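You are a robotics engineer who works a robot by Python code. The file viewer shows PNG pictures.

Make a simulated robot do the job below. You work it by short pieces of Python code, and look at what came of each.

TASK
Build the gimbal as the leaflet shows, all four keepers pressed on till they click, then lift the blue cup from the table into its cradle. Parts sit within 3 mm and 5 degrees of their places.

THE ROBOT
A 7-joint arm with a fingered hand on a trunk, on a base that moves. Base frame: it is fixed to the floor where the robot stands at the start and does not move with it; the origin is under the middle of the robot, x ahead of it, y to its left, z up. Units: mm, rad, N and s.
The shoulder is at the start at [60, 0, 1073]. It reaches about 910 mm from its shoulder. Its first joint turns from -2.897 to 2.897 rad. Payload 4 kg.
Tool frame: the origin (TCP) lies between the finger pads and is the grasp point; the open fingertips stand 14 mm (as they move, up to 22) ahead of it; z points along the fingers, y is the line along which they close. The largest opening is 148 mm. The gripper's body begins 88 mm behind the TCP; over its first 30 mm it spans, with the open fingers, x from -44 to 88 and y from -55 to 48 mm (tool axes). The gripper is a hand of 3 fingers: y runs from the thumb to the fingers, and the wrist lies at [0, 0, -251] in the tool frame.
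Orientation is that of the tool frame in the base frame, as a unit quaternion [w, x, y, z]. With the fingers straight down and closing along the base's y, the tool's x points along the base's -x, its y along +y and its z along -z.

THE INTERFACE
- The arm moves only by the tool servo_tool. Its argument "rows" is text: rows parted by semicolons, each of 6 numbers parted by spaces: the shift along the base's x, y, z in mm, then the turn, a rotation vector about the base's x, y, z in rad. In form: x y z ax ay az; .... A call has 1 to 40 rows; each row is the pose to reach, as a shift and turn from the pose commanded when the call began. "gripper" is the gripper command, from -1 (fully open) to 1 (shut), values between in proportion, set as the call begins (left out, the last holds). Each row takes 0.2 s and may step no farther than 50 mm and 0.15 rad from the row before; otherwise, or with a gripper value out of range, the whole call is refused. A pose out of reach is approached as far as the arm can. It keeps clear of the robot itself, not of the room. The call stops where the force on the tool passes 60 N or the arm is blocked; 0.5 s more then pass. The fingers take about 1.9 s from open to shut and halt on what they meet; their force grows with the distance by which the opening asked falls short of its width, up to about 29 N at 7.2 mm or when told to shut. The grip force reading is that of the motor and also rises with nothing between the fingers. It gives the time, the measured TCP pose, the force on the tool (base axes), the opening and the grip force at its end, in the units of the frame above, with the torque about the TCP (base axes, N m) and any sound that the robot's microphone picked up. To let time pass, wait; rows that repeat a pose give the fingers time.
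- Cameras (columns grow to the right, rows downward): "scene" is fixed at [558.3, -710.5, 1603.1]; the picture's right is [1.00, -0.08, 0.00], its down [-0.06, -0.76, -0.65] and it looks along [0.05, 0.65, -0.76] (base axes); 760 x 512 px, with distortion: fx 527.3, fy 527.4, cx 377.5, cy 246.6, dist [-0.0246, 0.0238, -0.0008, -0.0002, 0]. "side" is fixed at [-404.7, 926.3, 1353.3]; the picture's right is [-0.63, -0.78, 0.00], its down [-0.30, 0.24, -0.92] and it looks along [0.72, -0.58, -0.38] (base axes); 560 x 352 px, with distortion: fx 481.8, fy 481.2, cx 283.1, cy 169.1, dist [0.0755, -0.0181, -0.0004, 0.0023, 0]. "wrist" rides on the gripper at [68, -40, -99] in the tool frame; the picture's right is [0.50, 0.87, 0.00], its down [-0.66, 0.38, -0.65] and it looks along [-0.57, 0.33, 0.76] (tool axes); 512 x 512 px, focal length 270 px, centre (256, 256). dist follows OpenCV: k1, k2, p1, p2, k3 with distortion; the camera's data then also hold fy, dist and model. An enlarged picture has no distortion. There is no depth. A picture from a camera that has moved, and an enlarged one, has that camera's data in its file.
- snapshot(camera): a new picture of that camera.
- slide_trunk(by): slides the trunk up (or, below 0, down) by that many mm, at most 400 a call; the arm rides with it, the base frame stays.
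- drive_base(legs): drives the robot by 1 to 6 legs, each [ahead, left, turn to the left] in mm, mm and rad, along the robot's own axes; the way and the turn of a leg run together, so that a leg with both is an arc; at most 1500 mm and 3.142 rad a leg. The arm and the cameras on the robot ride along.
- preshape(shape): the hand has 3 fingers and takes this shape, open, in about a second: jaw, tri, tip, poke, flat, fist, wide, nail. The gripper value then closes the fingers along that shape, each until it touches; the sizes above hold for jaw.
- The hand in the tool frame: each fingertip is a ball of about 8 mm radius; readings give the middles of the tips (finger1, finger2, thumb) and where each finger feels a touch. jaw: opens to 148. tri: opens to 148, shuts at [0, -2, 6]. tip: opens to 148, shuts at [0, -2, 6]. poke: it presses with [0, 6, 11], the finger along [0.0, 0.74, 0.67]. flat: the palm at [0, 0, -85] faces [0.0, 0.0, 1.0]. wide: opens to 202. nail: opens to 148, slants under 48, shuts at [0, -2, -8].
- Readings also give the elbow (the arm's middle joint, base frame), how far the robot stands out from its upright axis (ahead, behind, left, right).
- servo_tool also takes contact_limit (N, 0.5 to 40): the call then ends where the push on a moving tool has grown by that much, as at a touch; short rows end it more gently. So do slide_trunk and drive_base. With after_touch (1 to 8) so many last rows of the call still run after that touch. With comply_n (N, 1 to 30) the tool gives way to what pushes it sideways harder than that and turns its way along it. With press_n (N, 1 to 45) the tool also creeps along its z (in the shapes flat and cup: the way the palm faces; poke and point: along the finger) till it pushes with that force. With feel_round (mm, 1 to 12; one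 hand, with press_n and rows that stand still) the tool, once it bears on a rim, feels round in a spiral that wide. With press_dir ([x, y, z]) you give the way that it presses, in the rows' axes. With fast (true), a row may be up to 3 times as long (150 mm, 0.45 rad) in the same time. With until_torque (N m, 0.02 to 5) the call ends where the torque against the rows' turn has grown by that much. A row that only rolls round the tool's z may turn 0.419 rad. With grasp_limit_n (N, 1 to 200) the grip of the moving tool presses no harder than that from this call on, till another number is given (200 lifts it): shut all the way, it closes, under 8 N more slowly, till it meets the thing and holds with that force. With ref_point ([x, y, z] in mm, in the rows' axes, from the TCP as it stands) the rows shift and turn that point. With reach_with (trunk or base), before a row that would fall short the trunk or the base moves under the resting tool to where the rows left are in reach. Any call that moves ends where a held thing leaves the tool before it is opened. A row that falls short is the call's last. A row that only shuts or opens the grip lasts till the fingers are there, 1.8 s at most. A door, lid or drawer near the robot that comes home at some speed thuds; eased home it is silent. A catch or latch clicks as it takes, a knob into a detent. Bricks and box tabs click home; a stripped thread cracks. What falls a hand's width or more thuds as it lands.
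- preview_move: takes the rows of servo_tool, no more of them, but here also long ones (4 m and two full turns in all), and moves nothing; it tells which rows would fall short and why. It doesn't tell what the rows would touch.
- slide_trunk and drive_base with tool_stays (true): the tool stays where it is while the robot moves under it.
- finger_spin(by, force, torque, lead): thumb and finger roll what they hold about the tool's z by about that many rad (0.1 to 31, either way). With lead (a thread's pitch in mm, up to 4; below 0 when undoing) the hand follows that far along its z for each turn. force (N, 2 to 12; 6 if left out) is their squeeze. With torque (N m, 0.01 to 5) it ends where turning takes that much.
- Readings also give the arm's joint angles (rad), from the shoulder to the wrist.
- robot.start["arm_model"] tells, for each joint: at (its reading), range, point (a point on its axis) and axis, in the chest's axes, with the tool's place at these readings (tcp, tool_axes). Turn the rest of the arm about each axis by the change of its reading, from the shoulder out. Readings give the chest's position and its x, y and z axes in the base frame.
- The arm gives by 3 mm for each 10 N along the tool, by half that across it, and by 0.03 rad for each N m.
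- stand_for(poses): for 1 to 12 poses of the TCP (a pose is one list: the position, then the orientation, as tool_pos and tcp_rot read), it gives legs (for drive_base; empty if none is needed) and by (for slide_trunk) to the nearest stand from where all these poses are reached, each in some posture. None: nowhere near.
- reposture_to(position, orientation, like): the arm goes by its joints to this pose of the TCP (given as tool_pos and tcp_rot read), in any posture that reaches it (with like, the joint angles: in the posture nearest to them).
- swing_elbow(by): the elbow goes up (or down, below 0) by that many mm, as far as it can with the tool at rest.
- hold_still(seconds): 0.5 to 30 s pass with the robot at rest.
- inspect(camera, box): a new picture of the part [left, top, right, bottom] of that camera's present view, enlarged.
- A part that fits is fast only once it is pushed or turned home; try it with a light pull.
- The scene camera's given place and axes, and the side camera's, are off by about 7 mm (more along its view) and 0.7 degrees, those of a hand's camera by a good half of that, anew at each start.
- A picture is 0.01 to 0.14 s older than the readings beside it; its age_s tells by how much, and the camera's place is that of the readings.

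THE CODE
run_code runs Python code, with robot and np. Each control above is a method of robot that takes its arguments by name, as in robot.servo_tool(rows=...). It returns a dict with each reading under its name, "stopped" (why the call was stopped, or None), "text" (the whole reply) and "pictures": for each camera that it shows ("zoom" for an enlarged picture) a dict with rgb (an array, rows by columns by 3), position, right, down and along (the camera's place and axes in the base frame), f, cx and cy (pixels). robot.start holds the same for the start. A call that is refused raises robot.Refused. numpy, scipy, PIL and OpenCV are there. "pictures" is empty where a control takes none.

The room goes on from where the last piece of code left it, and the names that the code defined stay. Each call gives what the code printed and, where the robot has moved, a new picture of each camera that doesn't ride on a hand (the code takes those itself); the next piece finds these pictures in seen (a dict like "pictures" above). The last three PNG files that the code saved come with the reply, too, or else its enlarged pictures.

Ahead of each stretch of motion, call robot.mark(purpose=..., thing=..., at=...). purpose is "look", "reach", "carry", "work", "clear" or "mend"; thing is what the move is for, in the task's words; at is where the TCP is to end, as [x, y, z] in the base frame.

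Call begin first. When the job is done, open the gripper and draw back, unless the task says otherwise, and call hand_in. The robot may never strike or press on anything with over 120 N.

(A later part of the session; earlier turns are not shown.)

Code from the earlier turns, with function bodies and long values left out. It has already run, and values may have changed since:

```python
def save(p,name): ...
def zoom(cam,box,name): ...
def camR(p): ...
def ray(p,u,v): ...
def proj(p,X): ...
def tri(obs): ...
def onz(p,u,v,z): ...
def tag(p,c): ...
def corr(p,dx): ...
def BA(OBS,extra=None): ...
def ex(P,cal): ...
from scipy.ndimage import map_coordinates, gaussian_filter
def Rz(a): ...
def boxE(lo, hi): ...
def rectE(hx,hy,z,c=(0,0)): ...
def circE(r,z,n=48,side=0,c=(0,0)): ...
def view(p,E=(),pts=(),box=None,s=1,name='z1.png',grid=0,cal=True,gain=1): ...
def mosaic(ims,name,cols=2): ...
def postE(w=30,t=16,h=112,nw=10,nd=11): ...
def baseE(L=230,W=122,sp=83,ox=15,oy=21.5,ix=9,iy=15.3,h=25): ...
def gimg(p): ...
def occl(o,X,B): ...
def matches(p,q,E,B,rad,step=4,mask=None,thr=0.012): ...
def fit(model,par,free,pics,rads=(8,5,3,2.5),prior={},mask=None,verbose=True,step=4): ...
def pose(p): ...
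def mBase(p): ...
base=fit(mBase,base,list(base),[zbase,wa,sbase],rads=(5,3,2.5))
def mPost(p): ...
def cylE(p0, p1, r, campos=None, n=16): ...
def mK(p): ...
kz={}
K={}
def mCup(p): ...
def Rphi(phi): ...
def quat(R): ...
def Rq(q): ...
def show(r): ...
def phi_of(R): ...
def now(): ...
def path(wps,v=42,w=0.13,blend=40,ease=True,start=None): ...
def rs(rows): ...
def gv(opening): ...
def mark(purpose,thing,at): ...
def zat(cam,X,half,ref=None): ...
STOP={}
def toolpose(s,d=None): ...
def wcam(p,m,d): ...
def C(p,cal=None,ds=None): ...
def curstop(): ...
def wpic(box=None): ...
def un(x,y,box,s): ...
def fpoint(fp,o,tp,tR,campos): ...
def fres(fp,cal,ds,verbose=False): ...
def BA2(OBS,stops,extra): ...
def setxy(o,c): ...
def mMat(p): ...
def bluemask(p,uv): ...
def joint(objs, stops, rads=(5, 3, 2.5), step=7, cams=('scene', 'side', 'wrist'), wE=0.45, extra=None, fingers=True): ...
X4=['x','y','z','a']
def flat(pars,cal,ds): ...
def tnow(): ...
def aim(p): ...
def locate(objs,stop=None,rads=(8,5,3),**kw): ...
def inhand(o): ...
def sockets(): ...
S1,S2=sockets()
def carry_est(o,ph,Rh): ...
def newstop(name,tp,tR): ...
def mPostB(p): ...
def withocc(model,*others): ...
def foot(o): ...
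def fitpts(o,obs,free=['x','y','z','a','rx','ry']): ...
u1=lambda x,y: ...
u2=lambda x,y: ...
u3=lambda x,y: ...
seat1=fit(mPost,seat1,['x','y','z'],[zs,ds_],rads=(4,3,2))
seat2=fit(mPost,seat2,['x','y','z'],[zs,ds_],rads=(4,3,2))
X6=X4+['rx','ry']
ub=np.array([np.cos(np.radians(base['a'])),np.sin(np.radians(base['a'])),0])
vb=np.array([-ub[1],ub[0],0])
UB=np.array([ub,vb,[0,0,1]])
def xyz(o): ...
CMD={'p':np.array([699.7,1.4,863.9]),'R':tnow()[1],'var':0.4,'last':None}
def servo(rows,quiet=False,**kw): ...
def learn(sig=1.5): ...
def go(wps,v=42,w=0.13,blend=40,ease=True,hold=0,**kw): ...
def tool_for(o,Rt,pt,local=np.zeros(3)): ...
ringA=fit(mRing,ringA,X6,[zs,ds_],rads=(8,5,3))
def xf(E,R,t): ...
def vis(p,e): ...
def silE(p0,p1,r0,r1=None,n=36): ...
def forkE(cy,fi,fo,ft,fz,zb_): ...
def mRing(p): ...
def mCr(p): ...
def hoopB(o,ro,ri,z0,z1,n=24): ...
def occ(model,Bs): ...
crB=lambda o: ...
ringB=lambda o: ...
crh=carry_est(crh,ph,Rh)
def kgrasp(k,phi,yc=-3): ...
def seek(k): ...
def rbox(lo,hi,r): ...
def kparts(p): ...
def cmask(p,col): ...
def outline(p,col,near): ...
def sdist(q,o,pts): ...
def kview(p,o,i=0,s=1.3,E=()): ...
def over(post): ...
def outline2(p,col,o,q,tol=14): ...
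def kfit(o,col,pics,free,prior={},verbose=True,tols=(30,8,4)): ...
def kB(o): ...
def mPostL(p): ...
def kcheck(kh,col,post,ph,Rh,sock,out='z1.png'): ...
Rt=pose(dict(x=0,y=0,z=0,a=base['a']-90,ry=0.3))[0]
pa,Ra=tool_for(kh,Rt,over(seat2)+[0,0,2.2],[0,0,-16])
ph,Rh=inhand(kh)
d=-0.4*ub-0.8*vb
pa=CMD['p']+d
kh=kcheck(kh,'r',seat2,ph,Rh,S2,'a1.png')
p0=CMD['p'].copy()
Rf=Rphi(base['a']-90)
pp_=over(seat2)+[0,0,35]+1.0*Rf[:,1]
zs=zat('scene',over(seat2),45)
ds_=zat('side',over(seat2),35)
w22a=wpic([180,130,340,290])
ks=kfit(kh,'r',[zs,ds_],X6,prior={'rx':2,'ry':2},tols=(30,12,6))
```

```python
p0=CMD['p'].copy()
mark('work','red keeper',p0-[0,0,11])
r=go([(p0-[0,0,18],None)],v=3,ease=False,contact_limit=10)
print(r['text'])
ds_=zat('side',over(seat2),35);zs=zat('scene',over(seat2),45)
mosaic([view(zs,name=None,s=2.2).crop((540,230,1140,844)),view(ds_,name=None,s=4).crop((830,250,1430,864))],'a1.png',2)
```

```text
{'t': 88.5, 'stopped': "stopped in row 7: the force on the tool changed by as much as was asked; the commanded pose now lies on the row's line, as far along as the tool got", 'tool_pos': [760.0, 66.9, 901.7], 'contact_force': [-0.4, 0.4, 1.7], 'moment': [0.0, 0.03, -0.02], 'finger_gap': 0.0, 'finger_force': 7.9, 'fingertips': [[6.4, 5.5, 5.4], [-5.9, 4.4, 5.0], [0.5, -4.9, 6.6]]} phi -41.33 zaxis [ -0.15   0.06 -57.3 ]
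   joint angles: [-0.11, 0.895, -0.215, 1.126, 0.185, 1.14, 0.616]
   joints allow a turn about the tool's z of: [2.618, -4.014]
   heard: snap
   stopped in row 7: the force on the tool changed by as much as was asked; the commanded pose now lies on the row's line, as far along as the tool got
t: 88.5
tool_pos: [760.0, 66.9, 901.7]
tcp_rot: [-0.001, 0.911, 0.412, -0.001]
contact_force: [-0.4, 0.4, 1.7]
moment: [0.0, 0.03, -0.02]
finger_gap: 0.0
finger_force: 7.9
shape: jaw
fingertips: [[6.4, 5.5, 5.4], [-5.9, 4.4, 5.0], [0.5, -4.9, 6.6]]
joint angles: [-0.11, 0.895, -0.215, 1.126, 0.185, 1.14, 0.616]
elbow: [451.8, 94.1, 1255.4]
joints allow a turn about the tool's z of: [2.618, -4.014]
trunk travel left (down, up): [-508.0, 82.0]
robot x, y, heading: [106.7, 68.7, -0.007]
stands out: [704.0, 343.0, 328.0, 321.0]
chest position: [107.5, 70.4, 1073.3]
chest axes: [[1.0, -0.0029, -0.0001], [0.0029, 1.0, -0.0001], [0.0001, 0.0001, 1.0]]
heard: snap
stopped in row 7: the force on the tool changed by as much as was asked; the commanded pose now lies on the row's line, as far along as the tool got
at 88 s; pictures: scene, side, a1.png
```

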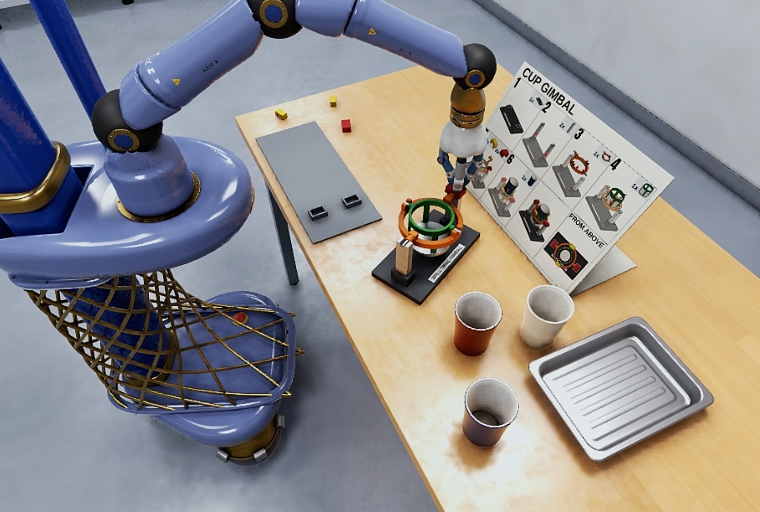

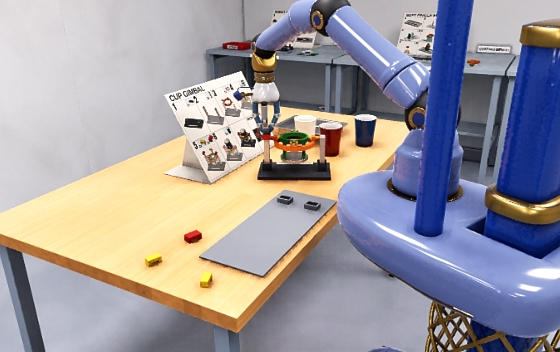

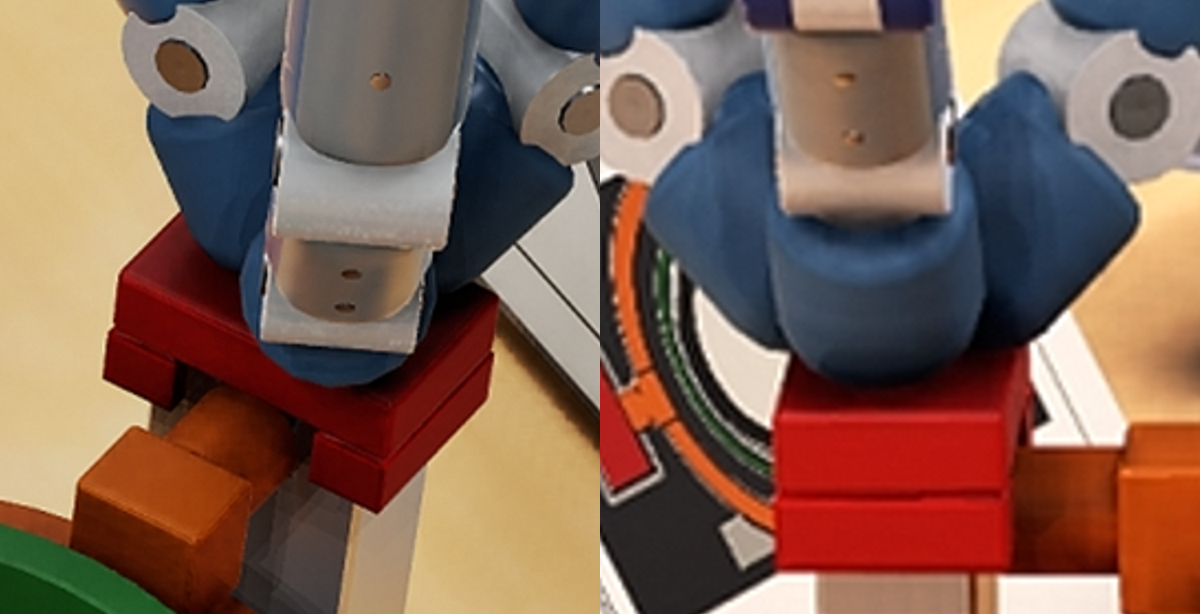

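```python
red2=kfit(ks,'r',[zs,ds_],X6,prior={'rx':2,'ry':2},tols=(20,12,6))
DIM={'r':{a:K['r2'][a] for a in('L','W','Ls','Ws','hc','H','li','r')}}
k=K['r1'];k.update(DIM['r'],rx=0,ry=0);k=kfit(k,'r',kz['r1'],X4,tols=(20,12,6));K['r1']=k
phiK=k['a'];gk=kgrasp(k,phiK,6)
p0=CMD['p'].copy()
mark('reach','red keeper',gk)
r=go([(p0+[0,0,30],None),(p0+[-70,120,25],-55),(gk+[10,-25,95],phiK),(gk+[0,0,20],phiK)],v=45,blend=45,gripper=gv(52))
def kseek(k,col,name):
    w,wa_=seek(k);k2=kfit(k,col,[wa_],X4);STOP[curstop()]['d'][:3]+=xyz(k)-xyz(k2);k['a']=(k['a']+k2['a'])/2;learn();print(inhand(k)[0])
    k2=kfit(k,col,[wa_],['a'],verbose=False);mosaic([view(w,name=None),kview(wa_,k2,s=1)],name);return wa_
kseek(k,'r','a1.png')
```

```text
{'x': 757.08, 'y': 65.3, 'z': 883.4, 'a': -41.94, 'rx': 1.45, 'ry': -0.3} [145, 74] med 0.6
{'x': 537.82, 'y': 457.08, 'z': 765.03, 'a': -86.39} [196, 167] med 0.53
{'t': 91.7, 'stopped': None, 'tool_pos': [537.3, 461.0, 791.0], 'contact_force': [0.4, 0.2, -0.1], 'moment': [0.01, 0.01, 0.03], 'finger_gap': 50.4, 'finger_force': 0.1, 'fingertips': [[29.7, 16.7, 5.6], [-29.0, 17.2, 5.5], [0.5, -34.2, 6.5]]} phi -86.45 zaxis [  0.    0.  -57.3]
   joint angles: [-1.014, 0.934, -0.3, 1.471, 0.34, 0.787, 2.093]
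   joints allow a turn about the tool's z of: [1.222, -5.934]
{'x': 538.88, 'y': 459.63, 'z': 765.03, 'a': -86.31} [369] med 0.32
true - commanded [-1.2  -4.61 -0.33] [-0.   -0.   -0.05] gain 0.71
[ 1.49  1.47 25.97]
at 92 s; pictures: scene, side, a1.png
```

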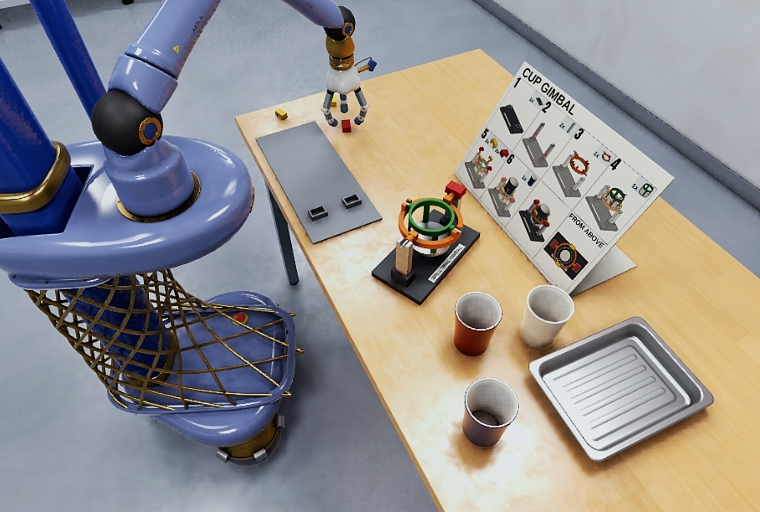

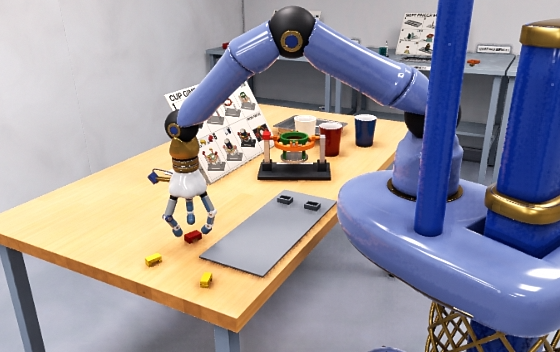

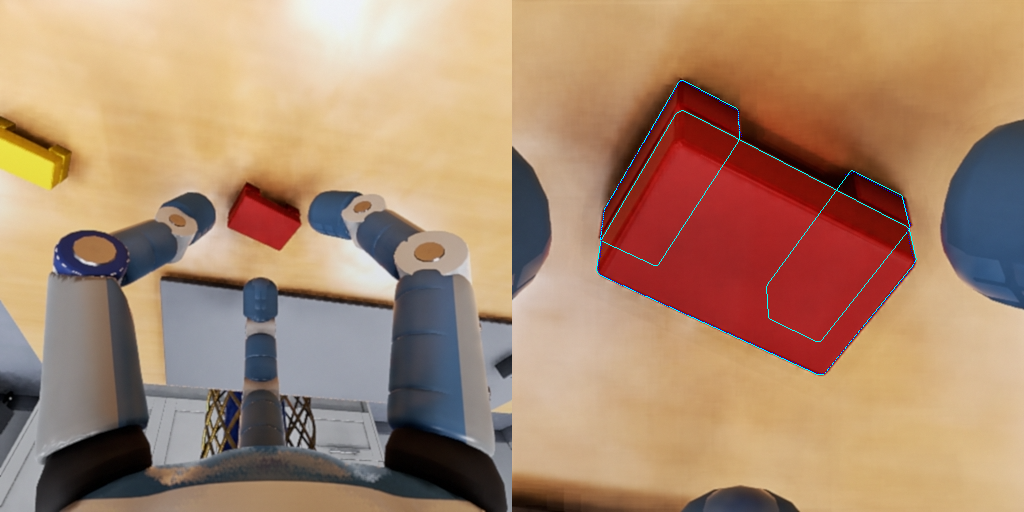

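```python
wy2=zat('wrist',xyz(K['y2'])-[0,0,6],50)
phiK=k['a'];gk=kgrasp(k,phiK,6)
mark('reach','red keeper',gk)
r=go([(gk,phiK)],v=14)
r=servo(np.zeros((4,6)),gripper=1,grasp_limit_n=8)
if r['finger_force']<6: r=servo(np.zeros((3,6)))
assert r['finger_force']>6 and 20<r['finger_gap']<28
wa_=wpic([190,165,330,305])
kh=carry_est(dict(k),np.array([1,8,6.]),np.array([[0,1,0],[1,0,0],[0,0,-1.]]))
kh=kfit(kh,'r',[wa_],X6,prior={'rx':.3,'ry':.3,'z':.5});ph,Rh=inhand(kh);print(ph)
Rt=pose(dict(x=0,y=0,z=0,a=base['a']-90))[0]
pa,Ra=tool_for(dict(kh,rx=0,ry=0),Rt,over(seat1)+[0,0,16+5])
mark('carry','red keeper',pa-[0,0,10])
p0=CMD['p']
r=go([(p0+[0,-10,150],None),(pa+[-25,30,34],phi_of(Ra)-2),(pa+[0,0,14],Ra),(pa,Ra)],v=42,blend=70)
kh=kcheck(kh,'r',seat1,ph,Rh,S1,'a1.png')
```

```text
{'t': 92.8, 'stopped': None, 'tool_pos': [537.1, 466.5, 769.8], 'contact_force': [0.4, -0.3, 0.0], 'moment': [0.01, 0.01, 0.01], 'finger_gap': 50.4, 'finger_force': 0.0, 'fingertips': [[29.7, 16.7, 5.6], [-29.0, 17.2, 5.5], [0.5, -34.2, 6.5]]} phi -86.45 zaxis [  0.    0.  -57.3]
   joint angles: [-1.011, 0.984, -0.29, 1.443, 0.351, 0.766, 2.096]
   joints allow a turn about the tool's z of: [1.222, -5.934]
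{'t': 95.0, 'stopped': None, 'tool_pos': [537.2, 466.4, 769.8], 'contact_force': [-0.5, 0.0, 0.1], 'moment': [-0.01, 0.01, 0.02], 'finger_gap': 21.1, 'finger_force': 8.1, 'fingertips': [[17.3, 8.1, 6.2], [-17.4, 9.5, 5.1], [0.5, -17.1, 5.6]]} phi -86.45 zaxis [  0.    0.  -57.3]
   mean force: [-0.04, 0.21, 0.4]
   touch: [[11.1, 8.3, 5.6], [-12.1, 8.9, 5.6], [-0.1, -10.7, 4.9]]
   joint angles: [-1.011, 0.984, -0.29, 1.443, 0.351, 0.764, 2.096]
   joints allow a turn about the tool's z of: [1.222, -5.934]
{'x': 537.72, 'y': 460.01, 'z': 764.66, 'a': -85.38, 'rx': 2.1, 'ry': 0.15} [145] med 0.2
[0.12 6.41 5.14]
{'t': 99.1, 'stopped': None, 'tool_pos': [634.4, -58.6, 901.6], 'contact_force': [-0.1, 0.4, 0.0], 'moment': [0.02, 0.02, 0.01], 'finger_gap': 21.0, 'finger_force': 8.2, 'fingertips': [[16.4, 9.6, 6.2], [-16.7, 9.7, 6.2], [0.3, -15.7, 5.0]]} phi -42.46 zaxis [  0.1    0.05 -57.3 ]
   touch: [[10.8, 9.0, 5.4], [-12.0, 10.0, 6.1], [-0.5, -10.0, 3.8]]
   joint angles: [0.033, 0.6, -0.312, 1.698, 0.23, 0.88, 0.297]
   joints allow a turn about the tool's z of: [3.316, -4.189]
mBase {} wr:101/0.07 wr:66/0.05
mPost {'x': 641.45, 'y': -66.51, 'rx': 0.01, 'ry': 0.22} wr:37/0.20 sc:79/0.13 si:69/0.57
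t99.1 [-0.32  0.17 -0.4 ] [-0.02 -0.    0.01]
true - commanded [-2.21  3.93  0.06] [ 0.03 -0.11  0.01] gain 0.62
{'x': 639.96, 'y': -63.79, 'z': 895.09, 'a': -41.56, 'rx': 0.55, 'ry': 0.94} [159, 53, 22] med 0.58
skirt - post top [1.21 3.18 4.09] [0.01 7.95 6.12]
at 99 s; pictures: scene, side, a1.png
```

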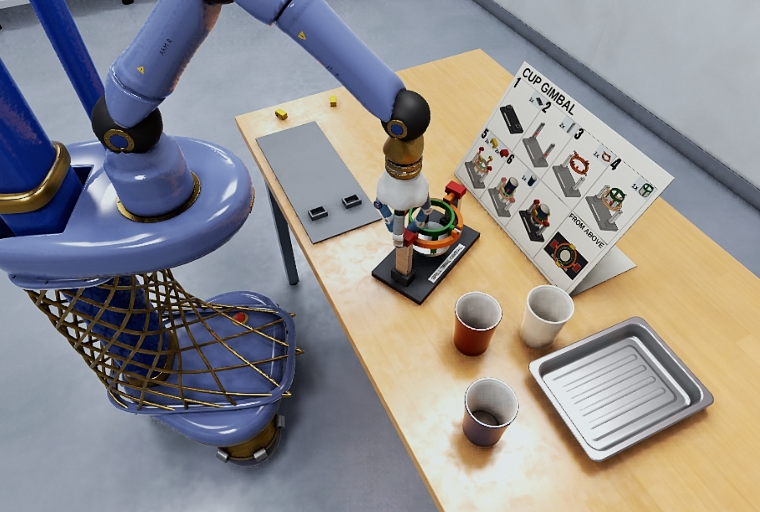

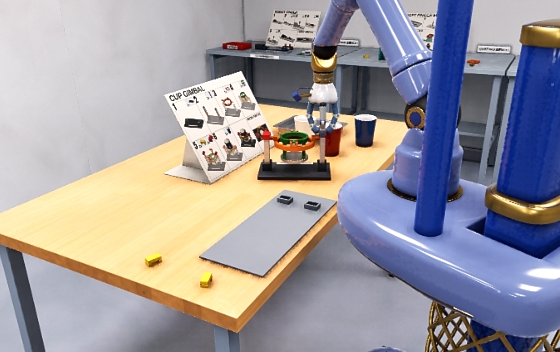

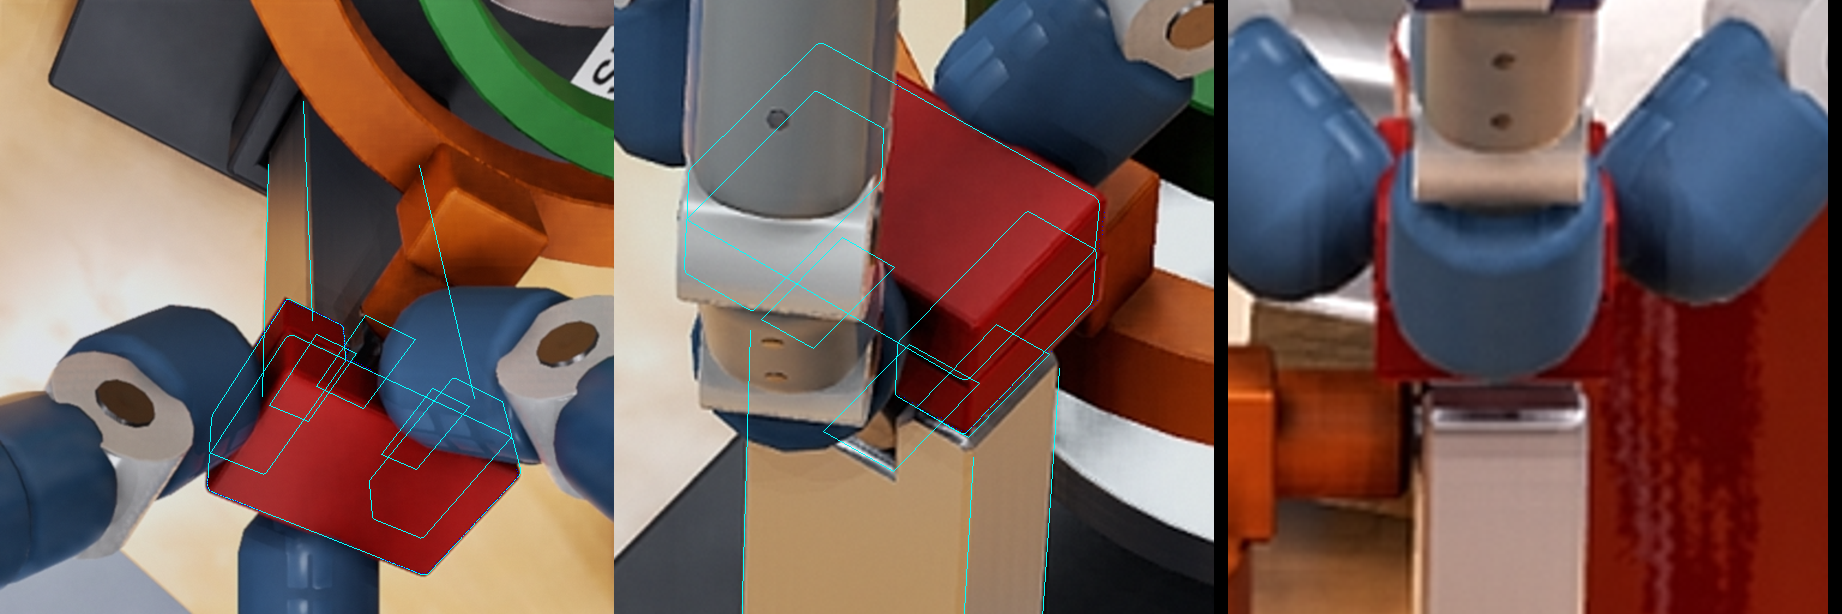

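```python
CMD['p']=tnow()[0]+[1.7,-0.9,0.3];CMD['var']=1.0
ph,Rh=inhand(kh)
pa,Ra=tool_for(dict(kh,rx=kh['rx']/2,ry=kh['ry']/2),Rt,over(seat1)+[0,0,2],[0,0,-16])
print(pa-CMD['p'],pa-tnow()[0])
r=go([(pa,Ra)],v=1.5,w=0.01,ease=False)
kh=kcheck(kh,'r',seat1,ph,Rh,S1,'a1.png')
```

```text
[-0.24 -1.79 -2.45] [ 1.46 -2.69 -2.15]
{'t': 100.1, 'stopped': None, 'tool_pos': [635.1, -59.2, 900.3], 'contact_force': [-0.3, -0.2, 0.4], 'moment': [-0.01, -0.01, -0.02], 'finger_gap': 22.2, 'finger_force': 8.4, 'fingertips': [[16.8, 10.1, 6.1], [-16.7, 9.7, 6.2], [0.3, -15.7, 5.0]]} phi -42.56 zaxis [ -0.12  -0.3  -57.3 ]
   touch: [[11.2, 8.7, 6.0], [-11.3, 9.3, 6.3], [-0.4, -9.7, 5.1]]
   joint angles: [0.03, 0.606, -0.316, 1.698, 0.223, 0.871, 0.3]
   joints allow a turn about the tool's z of: [3.316, -4.189]
mBase {} wr:104/0.33 wr:74/0.09
mPost {'x': 641.29, 'y': -67.1, 'rx': 0.34, 'ry': 0.31} wr:54/0.17 sc:71/0.12 si:66/0.35
t100.1 [ 0.39 -1.01 -0.5 ] [-0.13  0.02 -0.06]
true - commanded [-0.04  0.91  0.75] [ 0.06  0.41 -0.35] gain 0.32
{'x': 641.57, 'y': -66.0, 'z': 893.81, 'a': -43.18, 'rx': -1.15, 'ry': 0.86} [160, 68, 20] med 0.5
skirt - post top [0.7  0.77 2.81] [-0.11  8.37  6.02]
at 100 s; pictures: scene, side, a1.png
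```

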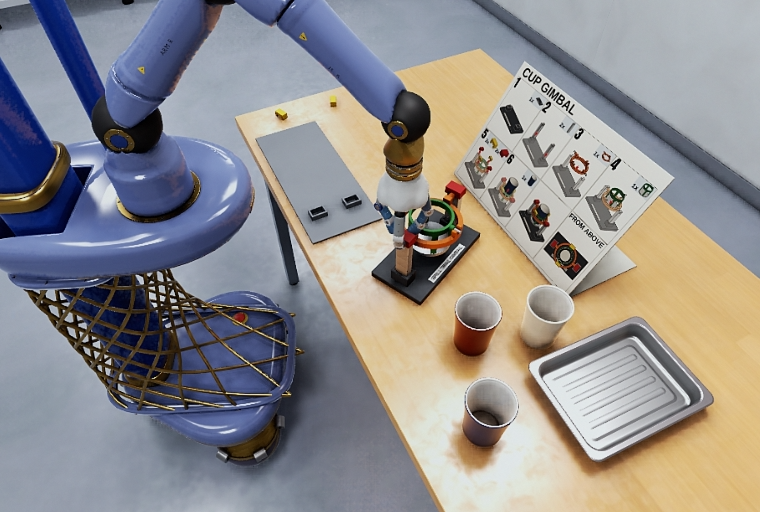

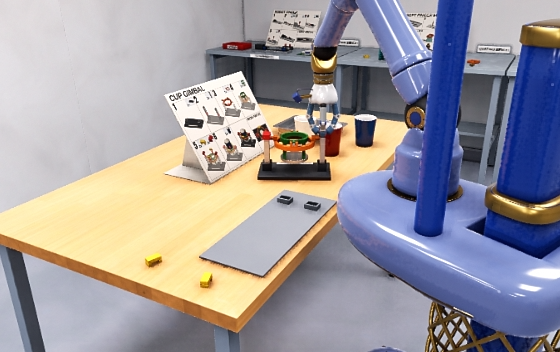

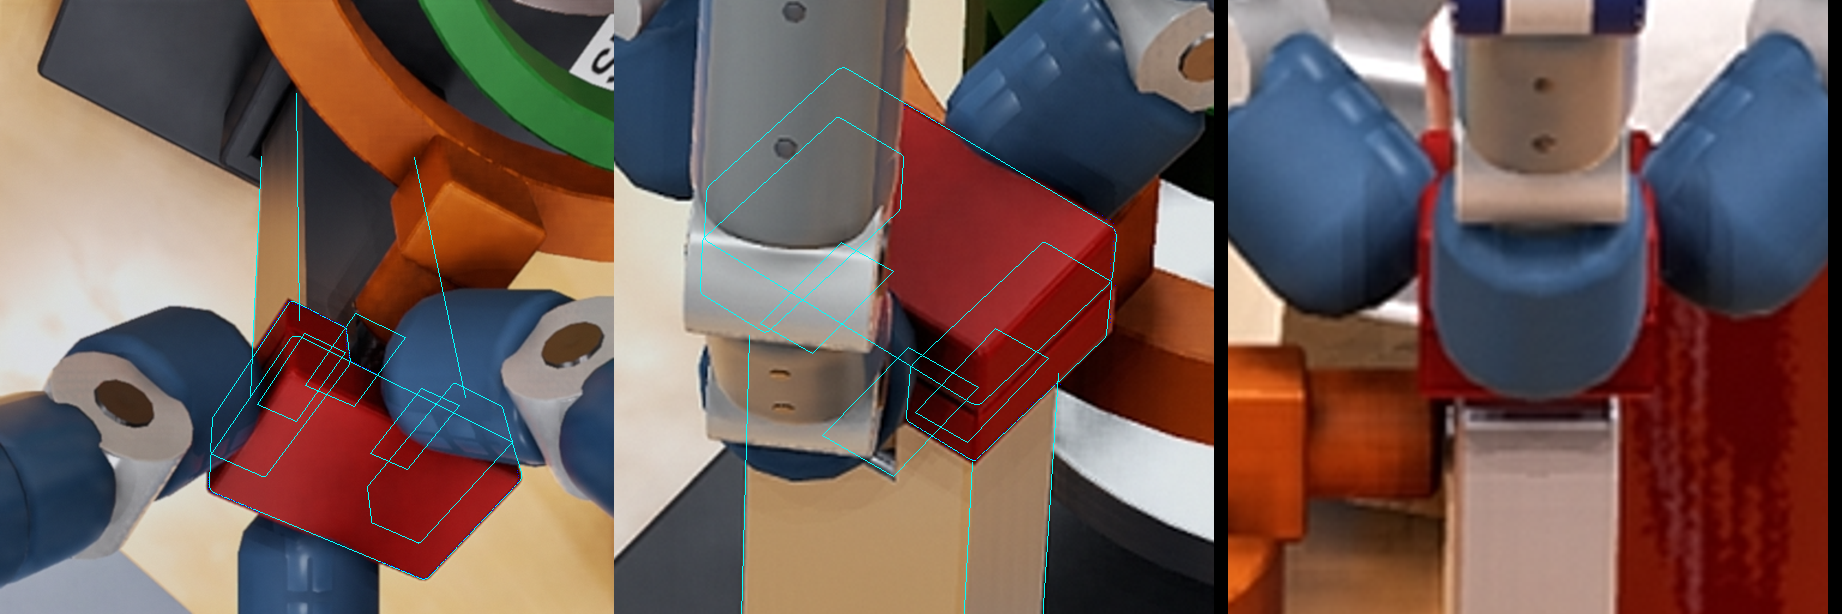

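```python
ph,Rh=inhand(kh)
pa=CMD['p']-0.3*vb-0.0*ub;Ra=Rz(np.radians(0.9))@CMD['R']
mark('carry','red keeper',pa-[0,0,8])
r=go([(pa+[0,0,-0.8],Ra),(pa+[0,0,-8.2],Ra)],v=1.3,blend=0.2,ease=False,contact_limit=3)
kh=kcheck(kh,'r',seat1,ph,Rh,S1,'a1.png')
```

```text
{'t': 102.2, 'stopped': "stopped in row 7: the force on the tool changed by as much as was asked; the commanded pose now lies on the row's line, as far along as the tool got", 'tool_pos': [636.7, -61.3, 892.3], 'contact_force': [-0.6, 0.2, 1.6], 'moment': [-0.01, -0.04, 0.0], 'finger_gap': 21.5, 'finger_force': 8.4, 'fingertips': [[15.6, 9.4, 5.9], [-16.7, 9.7, 6.2], [0.3, -15.7, 5.0]]} phi -41.48 zaxis [ -0.07  -0.41 -57.3 ]
   touch: [[11.7, 8.9, 7.1], [-12.0, 9.8, 6.2], [0.4, -9.8, 5.5]]
   joint angles: [0.038, 0.62, -0.309, 1.698, 0.225, 0.857, 0.281]
   joints allow a turn about the tool's z of: [3.316, -4.189]
   stopped in row 7: the force on the tool changed by as much as was asked; the commanded pose now lies on the row's line, as far along as the tool got
mBase {} wr:108/0.14 wr:74/0.13
mPost {'x': 641.6, 'y': -67.64, 'rx': 0.49, 'ry': 0.65} wr:39/0.18 sc:64/0.14 si:55/0.22
t102.2 [-0.45  0.24 -0.33] [-0.04  0.02 -0.03]
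true - commanded [-0.45  0.64 -0.83] [-0.04  0.02 -0.03] gain 0.64
{'x': 642.55, 'y': -66.24, 'z': 886.41, 'a': -41.64, 'rx': -1.29, 'ry': 1.29} [160, 57, 28] med 0.37
skirt - post top [ 1.32  0.58 -4.58] [0.34 8.13 5.59]
at 102 s; pictures: scene, side, a1.png
```

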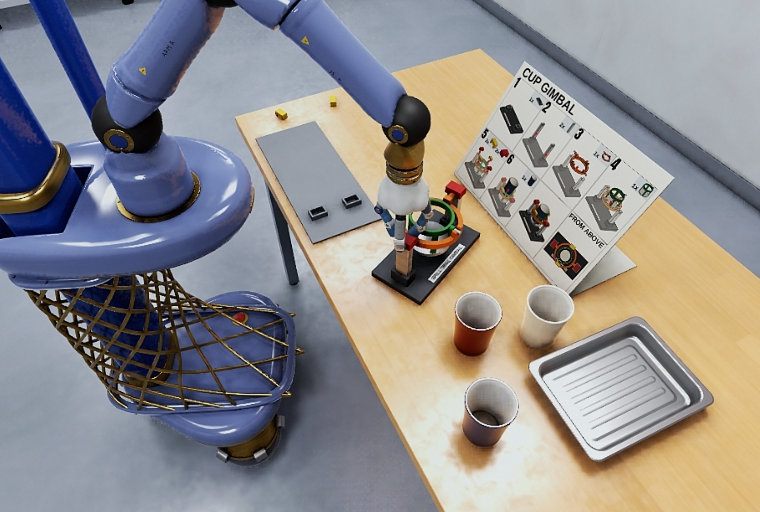

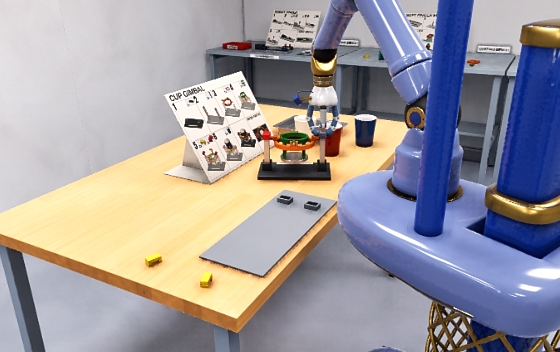

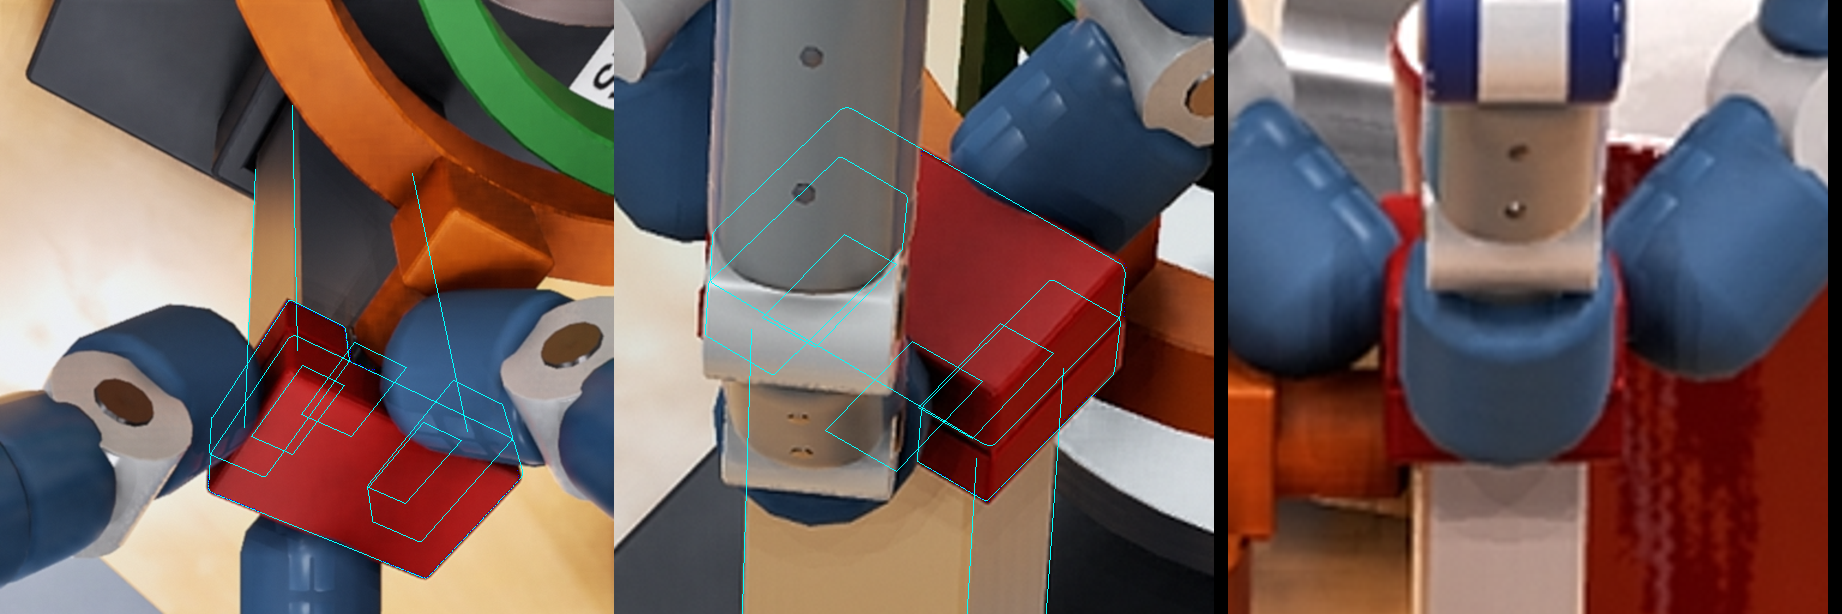

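```python
p0=CMD['p'].copy()
mark('clear','red keeper',p0+[0,0,16])
r=servo([[0,0,0.7,0,0,0]],gripper=gv(40))
r=go([(p0+[0,0,16],None)],v=10)
pp_=np.array([641.4,-66.8,908])+0.5*Rf[:,1]
mark('reach','red keeper',pp_)
r=go([(pp_,Rf)],v=3,ease=False,hold=1,gripper=0.97)
zs=zat('scene',over(seat1),45);ds_=zat('side',over(seat1),35)
im=[view(zs,name=None,s=2.2).crop((540,230,1140,844)),view(ds_,name=None,s=4).crop((830,250,1430,864))]
p0=CMD['p'].copy()
mark('work','red keeper',p0-[0,0,8])
r=go([(p0-[0,0,15],None)],v=2.5,ease=False,contact_limit=10)
zs=zat('scene',over(seat1),45);ds_=zat('side',over(seat1),35)
red1=kfit(dict(kh,z=883.4,rx=0,ry=0),'r',[zs,ds_],X6,prior={'rx':2,'ry':2},tols=(20,12,6))
mosaic(im+[view(zs,name=None,s=2.2).crop((540,230,1140,844)),view(ds_,name=None,s=4).crop((830,250,1430,864))],'a1.png',2)
```

```text
{'t': 103.7, 'stopped': None, 'tool_pos': [635.8, -60.8, 893.8], 'contact_force': [-0.3, 0.3, 1.5], 'moment': [0.02, -0.07, 0.03], 'finger_gap': 43.0, 'finger_force': 0.0, 'fingertips': [[28.4, 16.1, 5.5], [-23.9, 14.1, 6.2], [0.1, -27.8, 5.2]]} phi -41.48 zaxis [ -0.07  -0.41 -57.3 ]
   touch: [[28.0, 11.5, 14.7], -, -]
   joint angles: [0.037, 0.616, -0.309, 1.702, 0.225, 0.855, 0.281]
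   joints allow a turn about the tool's z of: [3.316, -4.189]
{'t': 105.0, 'stopped': None, 'tool_pos': [635.9, -61.3, 906.1], 'contact_force': [-0.2, 0.1, 0.3], 'moment': [0.0, 0.01, 0.02], 'finger_gap': 40.5, 'finger_force': 0.1, 'fingertips': [[24.2, 13.4, 5.8], [-23.9, 14.1, 6.2], [0.1, -27.8, 5.2]]} phi -41.48 zaxis [ -0.07  -0.41 -57.3 ]
   joint angles: [0.031, 0.593, -0.316, 1.691, 0.215, 0.888, 0.288]
   joints allow a turn about the tool's z of: [3.316, -4.189]
{'t': 106.3, 'stopped': None, 'tool_pos': [640.9, -66.4, 909.1], 'contact_force': [-0.1, 0.7, -0.7], 'moment': [0.02, -0.03, -0.01], 'finger_gap': 7.7, 'finger_force': 0.0, 'fingertips': [[11.9, 7.3, 5.8], [-9.6, 6.1, 5.8], [-1.0, -11.2, 5.8]]} phi -41.33 zaxis [ -0.05   0.1  -57.3 ]
   joint angles: [0.052, 0.607, -0.311, 1.658, 0.223, 0.909, 0.272]
   joints allow a turn about the tool's z of: [3.316, -4.189]
{'t': 108.0, 'stopped': "stopped in row 6: the force on the tool changed by as much as was asked; the commanded pose now lies on the row's line, as far along as the tool got", 'tool_pos': [641.8, -65.3, 904.7], 'contact_force': [0.2, -0.7, 1.1], 'moment': [-0.05, -0.01, 0.01], 'finger_gap': 0.0, 'finger_force': 7.8, 'fingertips': [[6.4, 4.3, 5.3], [-4.9, 3.2, 6.7], [-0.3, -5.6, 6.5]]} phi -41.33 zaxis [  0.    0.  -57.3]
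   joint angles: [0.052, 0.618, -0.307, 1.66, 0.225, 0.899, 0.272]
   joints allow a turn about the tool's z of: [3.316, -4.189]
   heard: snap
   stopped in row 6: the force on the tool changed by as much as was asked; the commanded pose now lies on the row's line, as far along as the tool got
{'x': 641.41, 'y': -66.08, 'z': 883.23, 'a': -41.93, 'rx': 0.15, 'ry': -0.01} [152, 54] med 0.47
at 108 s; pictures: scene, side, a1.png
```

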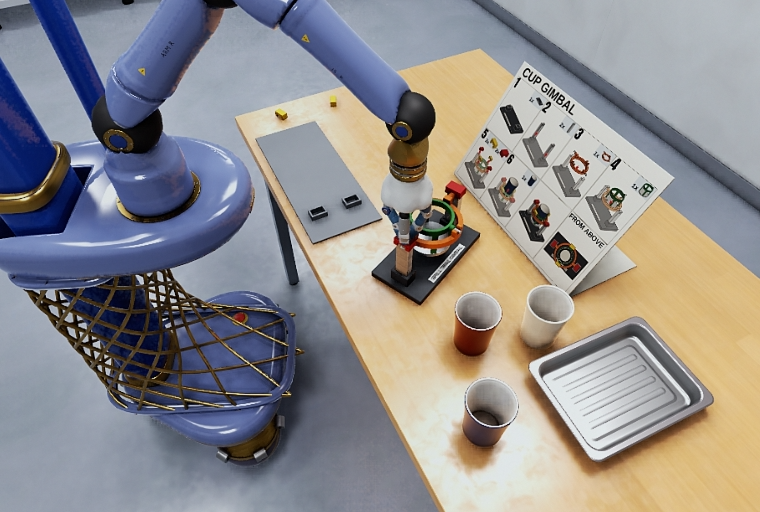

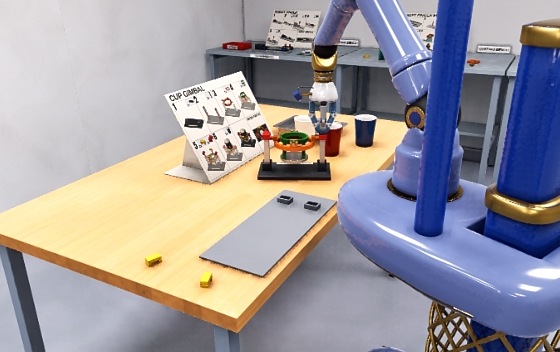

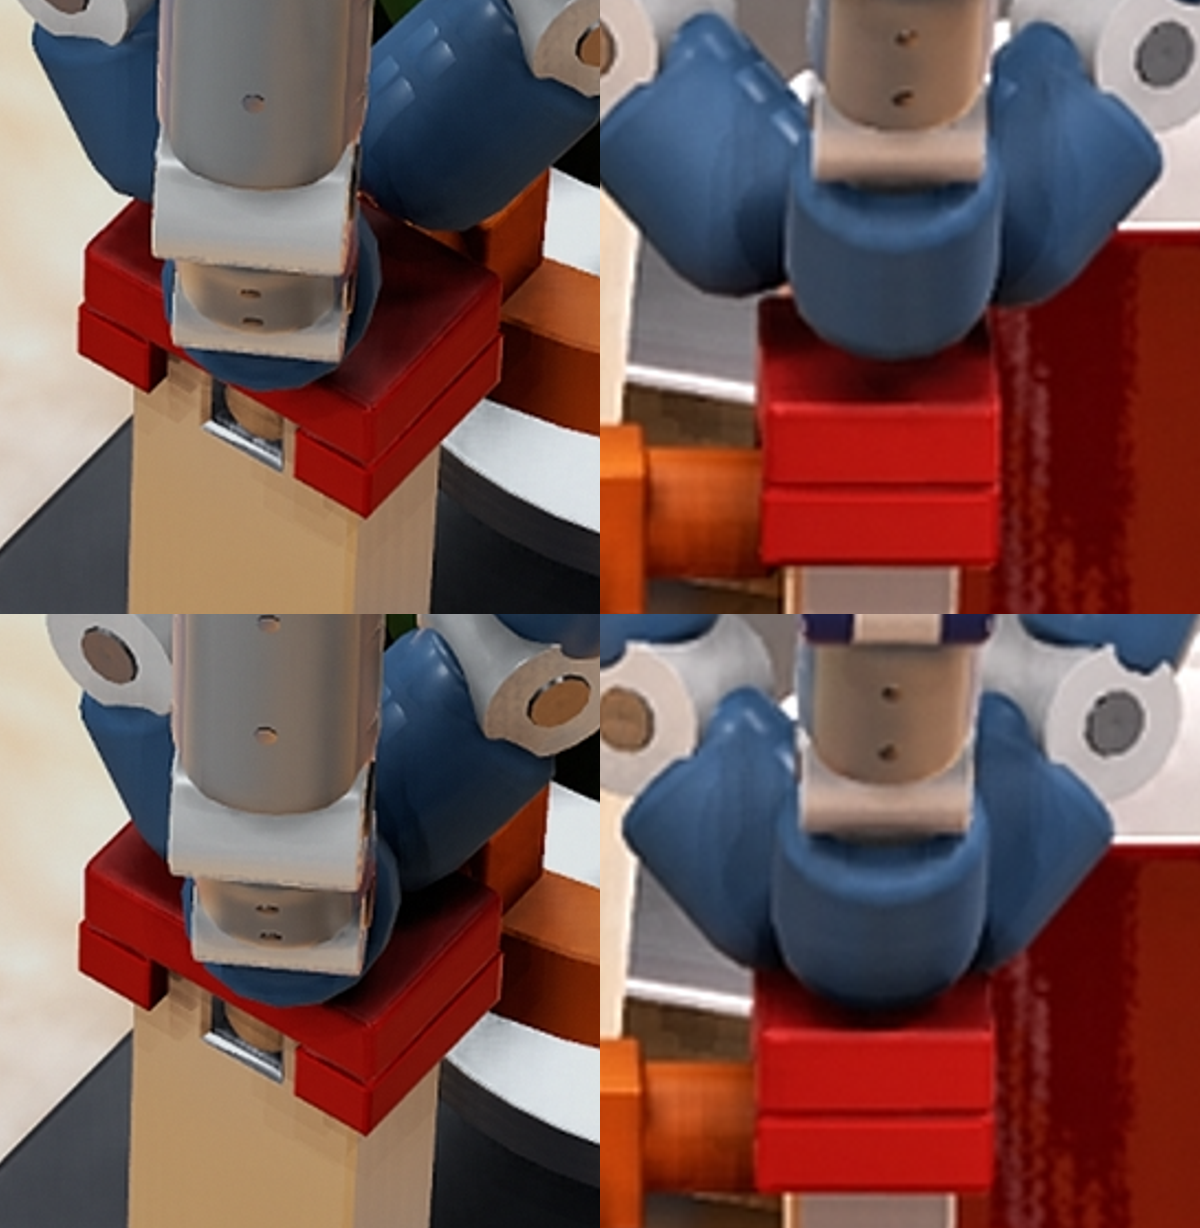

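```python
def cmask(p,col):
    a=gaussian_filter(np.asarray(p['rgb']).astype(float),(0.6,0.6,0))+4;R_,G_,B_=a[...,0],a[...,1],a[...,2]
    if col=='r': return (G_/R_<0.42)&(np.abs(G_-B_)/R_<0.13)&(R_>25)
    return (G_/R_>0.66)&(G_/R_<1.1)&((G_-B_)/R_>0.5)&(R_>45)
yd=dict(L=31,W=16.6,Ls=31,Ws=16.4,hc=8,H=16,li=8.8,r=0.9,rx=0,ry=0)
for n in('y1','y2'): K[n].update(yd)
K['y2']=kfit(K['y2'],'y',kz['y2']+[wy2],X4+['L','W','Ls','Ws','H','li'],tols=(20,10,5))
K['y1']=kfit(K['y1'],'y',kz['y1'],X4+['L','W','Ls','Ws','H','li'],tols=(20,10,7))
mosaic([kview(wy2,K['y2'],2,s=1.1),kview(kz['y2'][0],K['y2'],0,s=2.5).crop((650,350,1250,900)),kview(kz['y2'][1],K['y2'],1,s=2.5).crop((400,150,1000,700)),kview(kz['y1'][0],K['y1'],0,s=2.5).crop((650,350,1250,900)),kview(kz['y1'][1],K['y1'],1,s=2.5).crop((400,150,1000,700))],'a1.png',3)
```

```text
{'x': 504.12, 'y': 574.0, 'z': 765.19, 'a': -88.9, 'L': 32.89, 'W': 16.67, 'Ls': 33.93, 'Ws': 15.5, 'H': 14.63, 'li': 9.08} [114, 127, 449] med 0.41
{'x': 360.99, 'y': 523.39, 'z': 765.4, 'a': -47.3, 'L': 31.36, 'W': 16.6, 'Ls': 36.42, 'Ws': 14.83, 'H': 14.04, 'li': 7.12} [111, 168] med 0.39
at 108 s; pictures: a1.png
```

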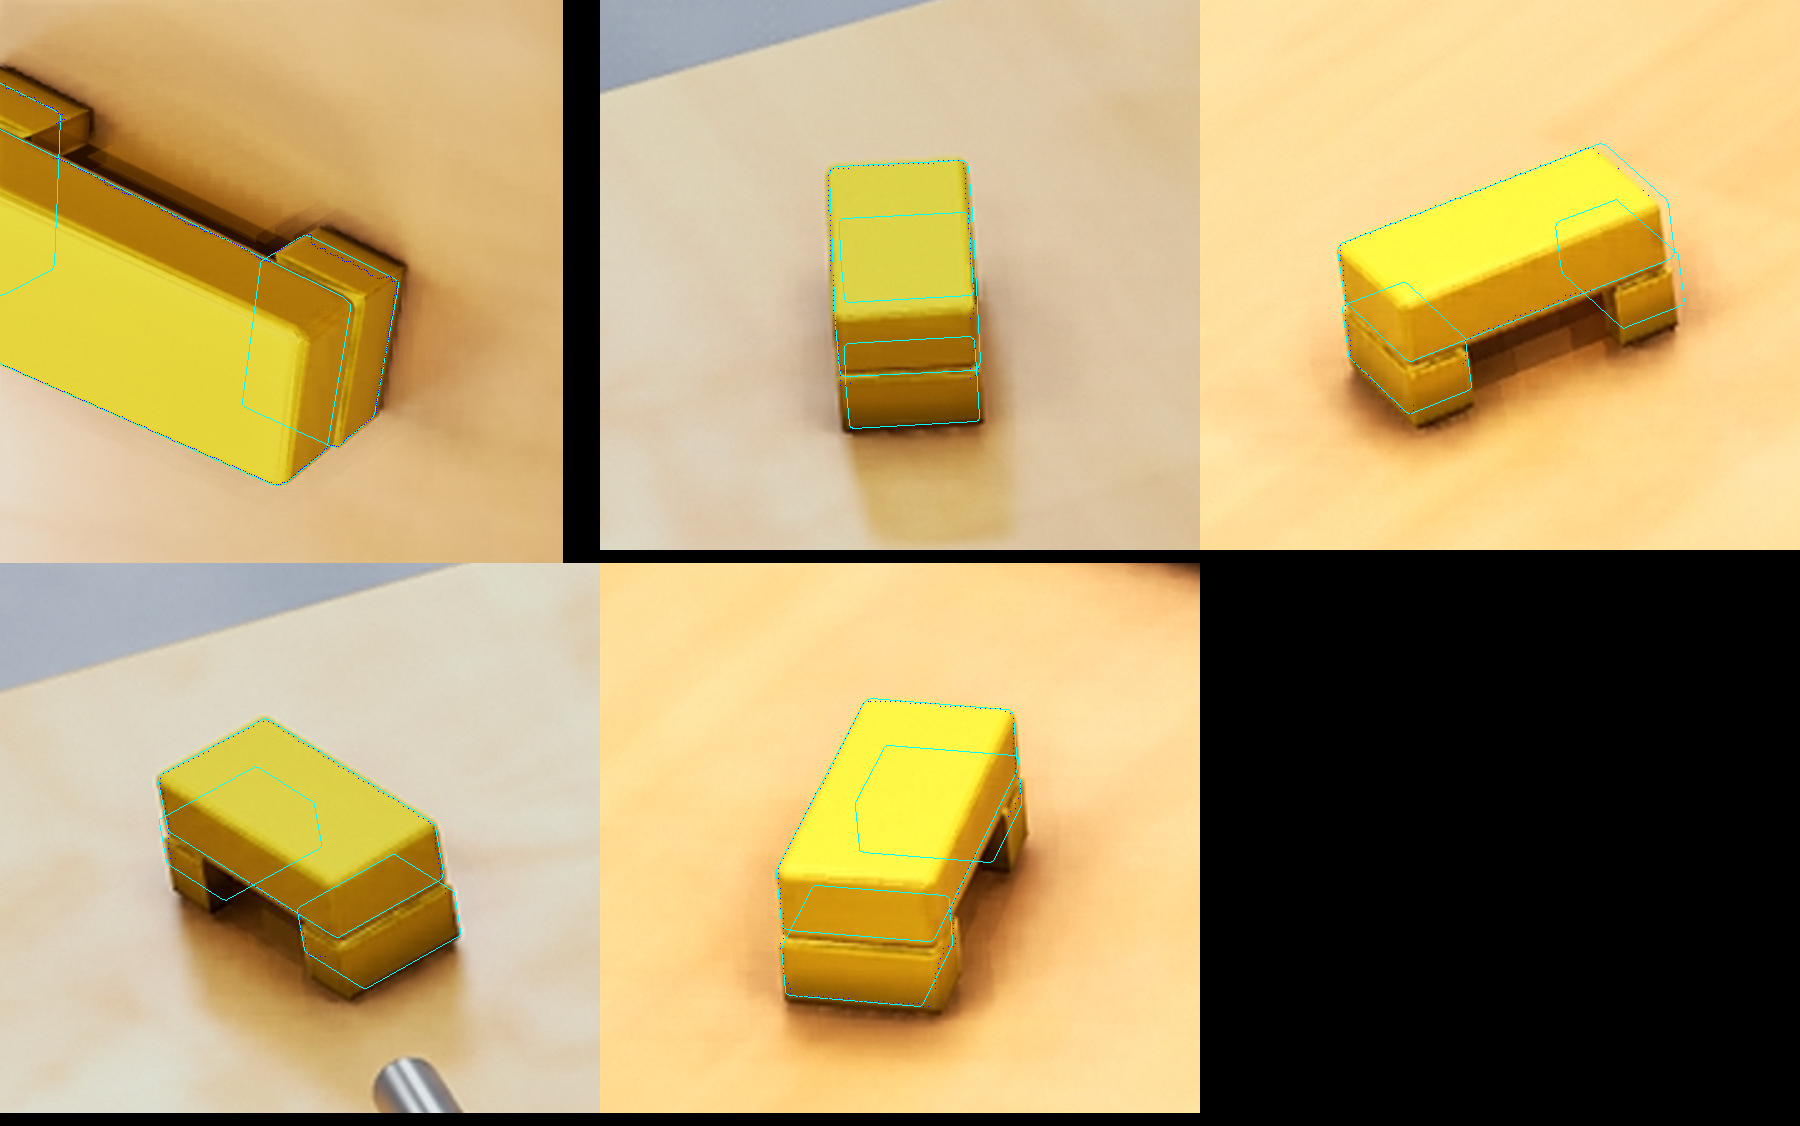

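```python
def cmask(p,col):
    a=gaussian_filter(np.asarray(p['rgb']).astype(float),(0.6,0.6,0))+2;R_,G_,B_=a[...,0],a[...,1],a[...,2]
    if col=='r': return (G_/R_<0.42)&(np.abs(G_-B_)/R_<0.13)&(R_>25)
    return (G_/R_<1.1)&(R_>30)&(((G_/R_>0.82)&(B_/G_<0.5))|((G_/R_>0.73)&(B_/G_<0.33))|((G_/R_>0.61)&(B_/G_<0.2)))
yd=dict(L=31.1,W=16.6,Ls=31.1,Ws=16.3,hc=8,H=16,li=8.8,r=0.9,rx=0,ry=0)
for n in('y1','y2'):
    K[n].update(yd);K[n]=kfit(K[n],'y',kz[n],X4,tols=(20,10,7))
k=K['y1'];phiK=k['a'];gk=kgrasp(k,phiK,7.5)
CMD['p']=now()[0]+[-.5,-.5,-.3];CMD['var']=0.8
p0=CMD['p'].copy()
mark('reach','yellow keeper',gk)
r=go([(p0+[0,0,28],None),(p0+[-95,180,25],None),(gk+[12,-28,95],phiK),(gk+[0,0,20],phiK)],v=46,blend=50,gripper=gv(48))
wy1=kseek(k,'y','a1.png')
```

```text
{'x': 360.93, 'y': 523.43, 'z': 765.48, 'a': -47.35} [158, 180] med 0.66
{'x': 503.8, 'y': 574.71, 'z': 765.5, 'a': -88.9} [155, 185] med 0.52
{'t': 112.1, 'stopped': None, 'tool_pos': [356.6, 526.5, 791.1], 'contact_force': [1.2, -0.1, -0.1], 'moment': [0.0, -0.04, -0.01], 'finger_gap': 47.7, 'finger_force': 0.0, 'fingertips': [[26.4, 16.2, 6.5], [-26.9, 15.5, 5.7], [0.0, -31.9, 6.3]]} phi -47.29 zaxis [  0.45  -0.2  -57.3 ]
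   joint angles: [-1.25, 0.819, -0.087, 1.674, 0.094, 0.656, 1.941]
   joints allow a turn about the tool's z of: [1.745, -5.76]
{'x': 360.9, 'y': 525.3, 'z': 764.99, 'a': -46.91} [363] med 0.28
true - commanded [ 0.78 -4.32 -0.19] [-0.2  -0.45  0.06] gain 0.62
[ 2.26  3.59 26.14]
at 112 s; pictures: scene, side, a1.png
```

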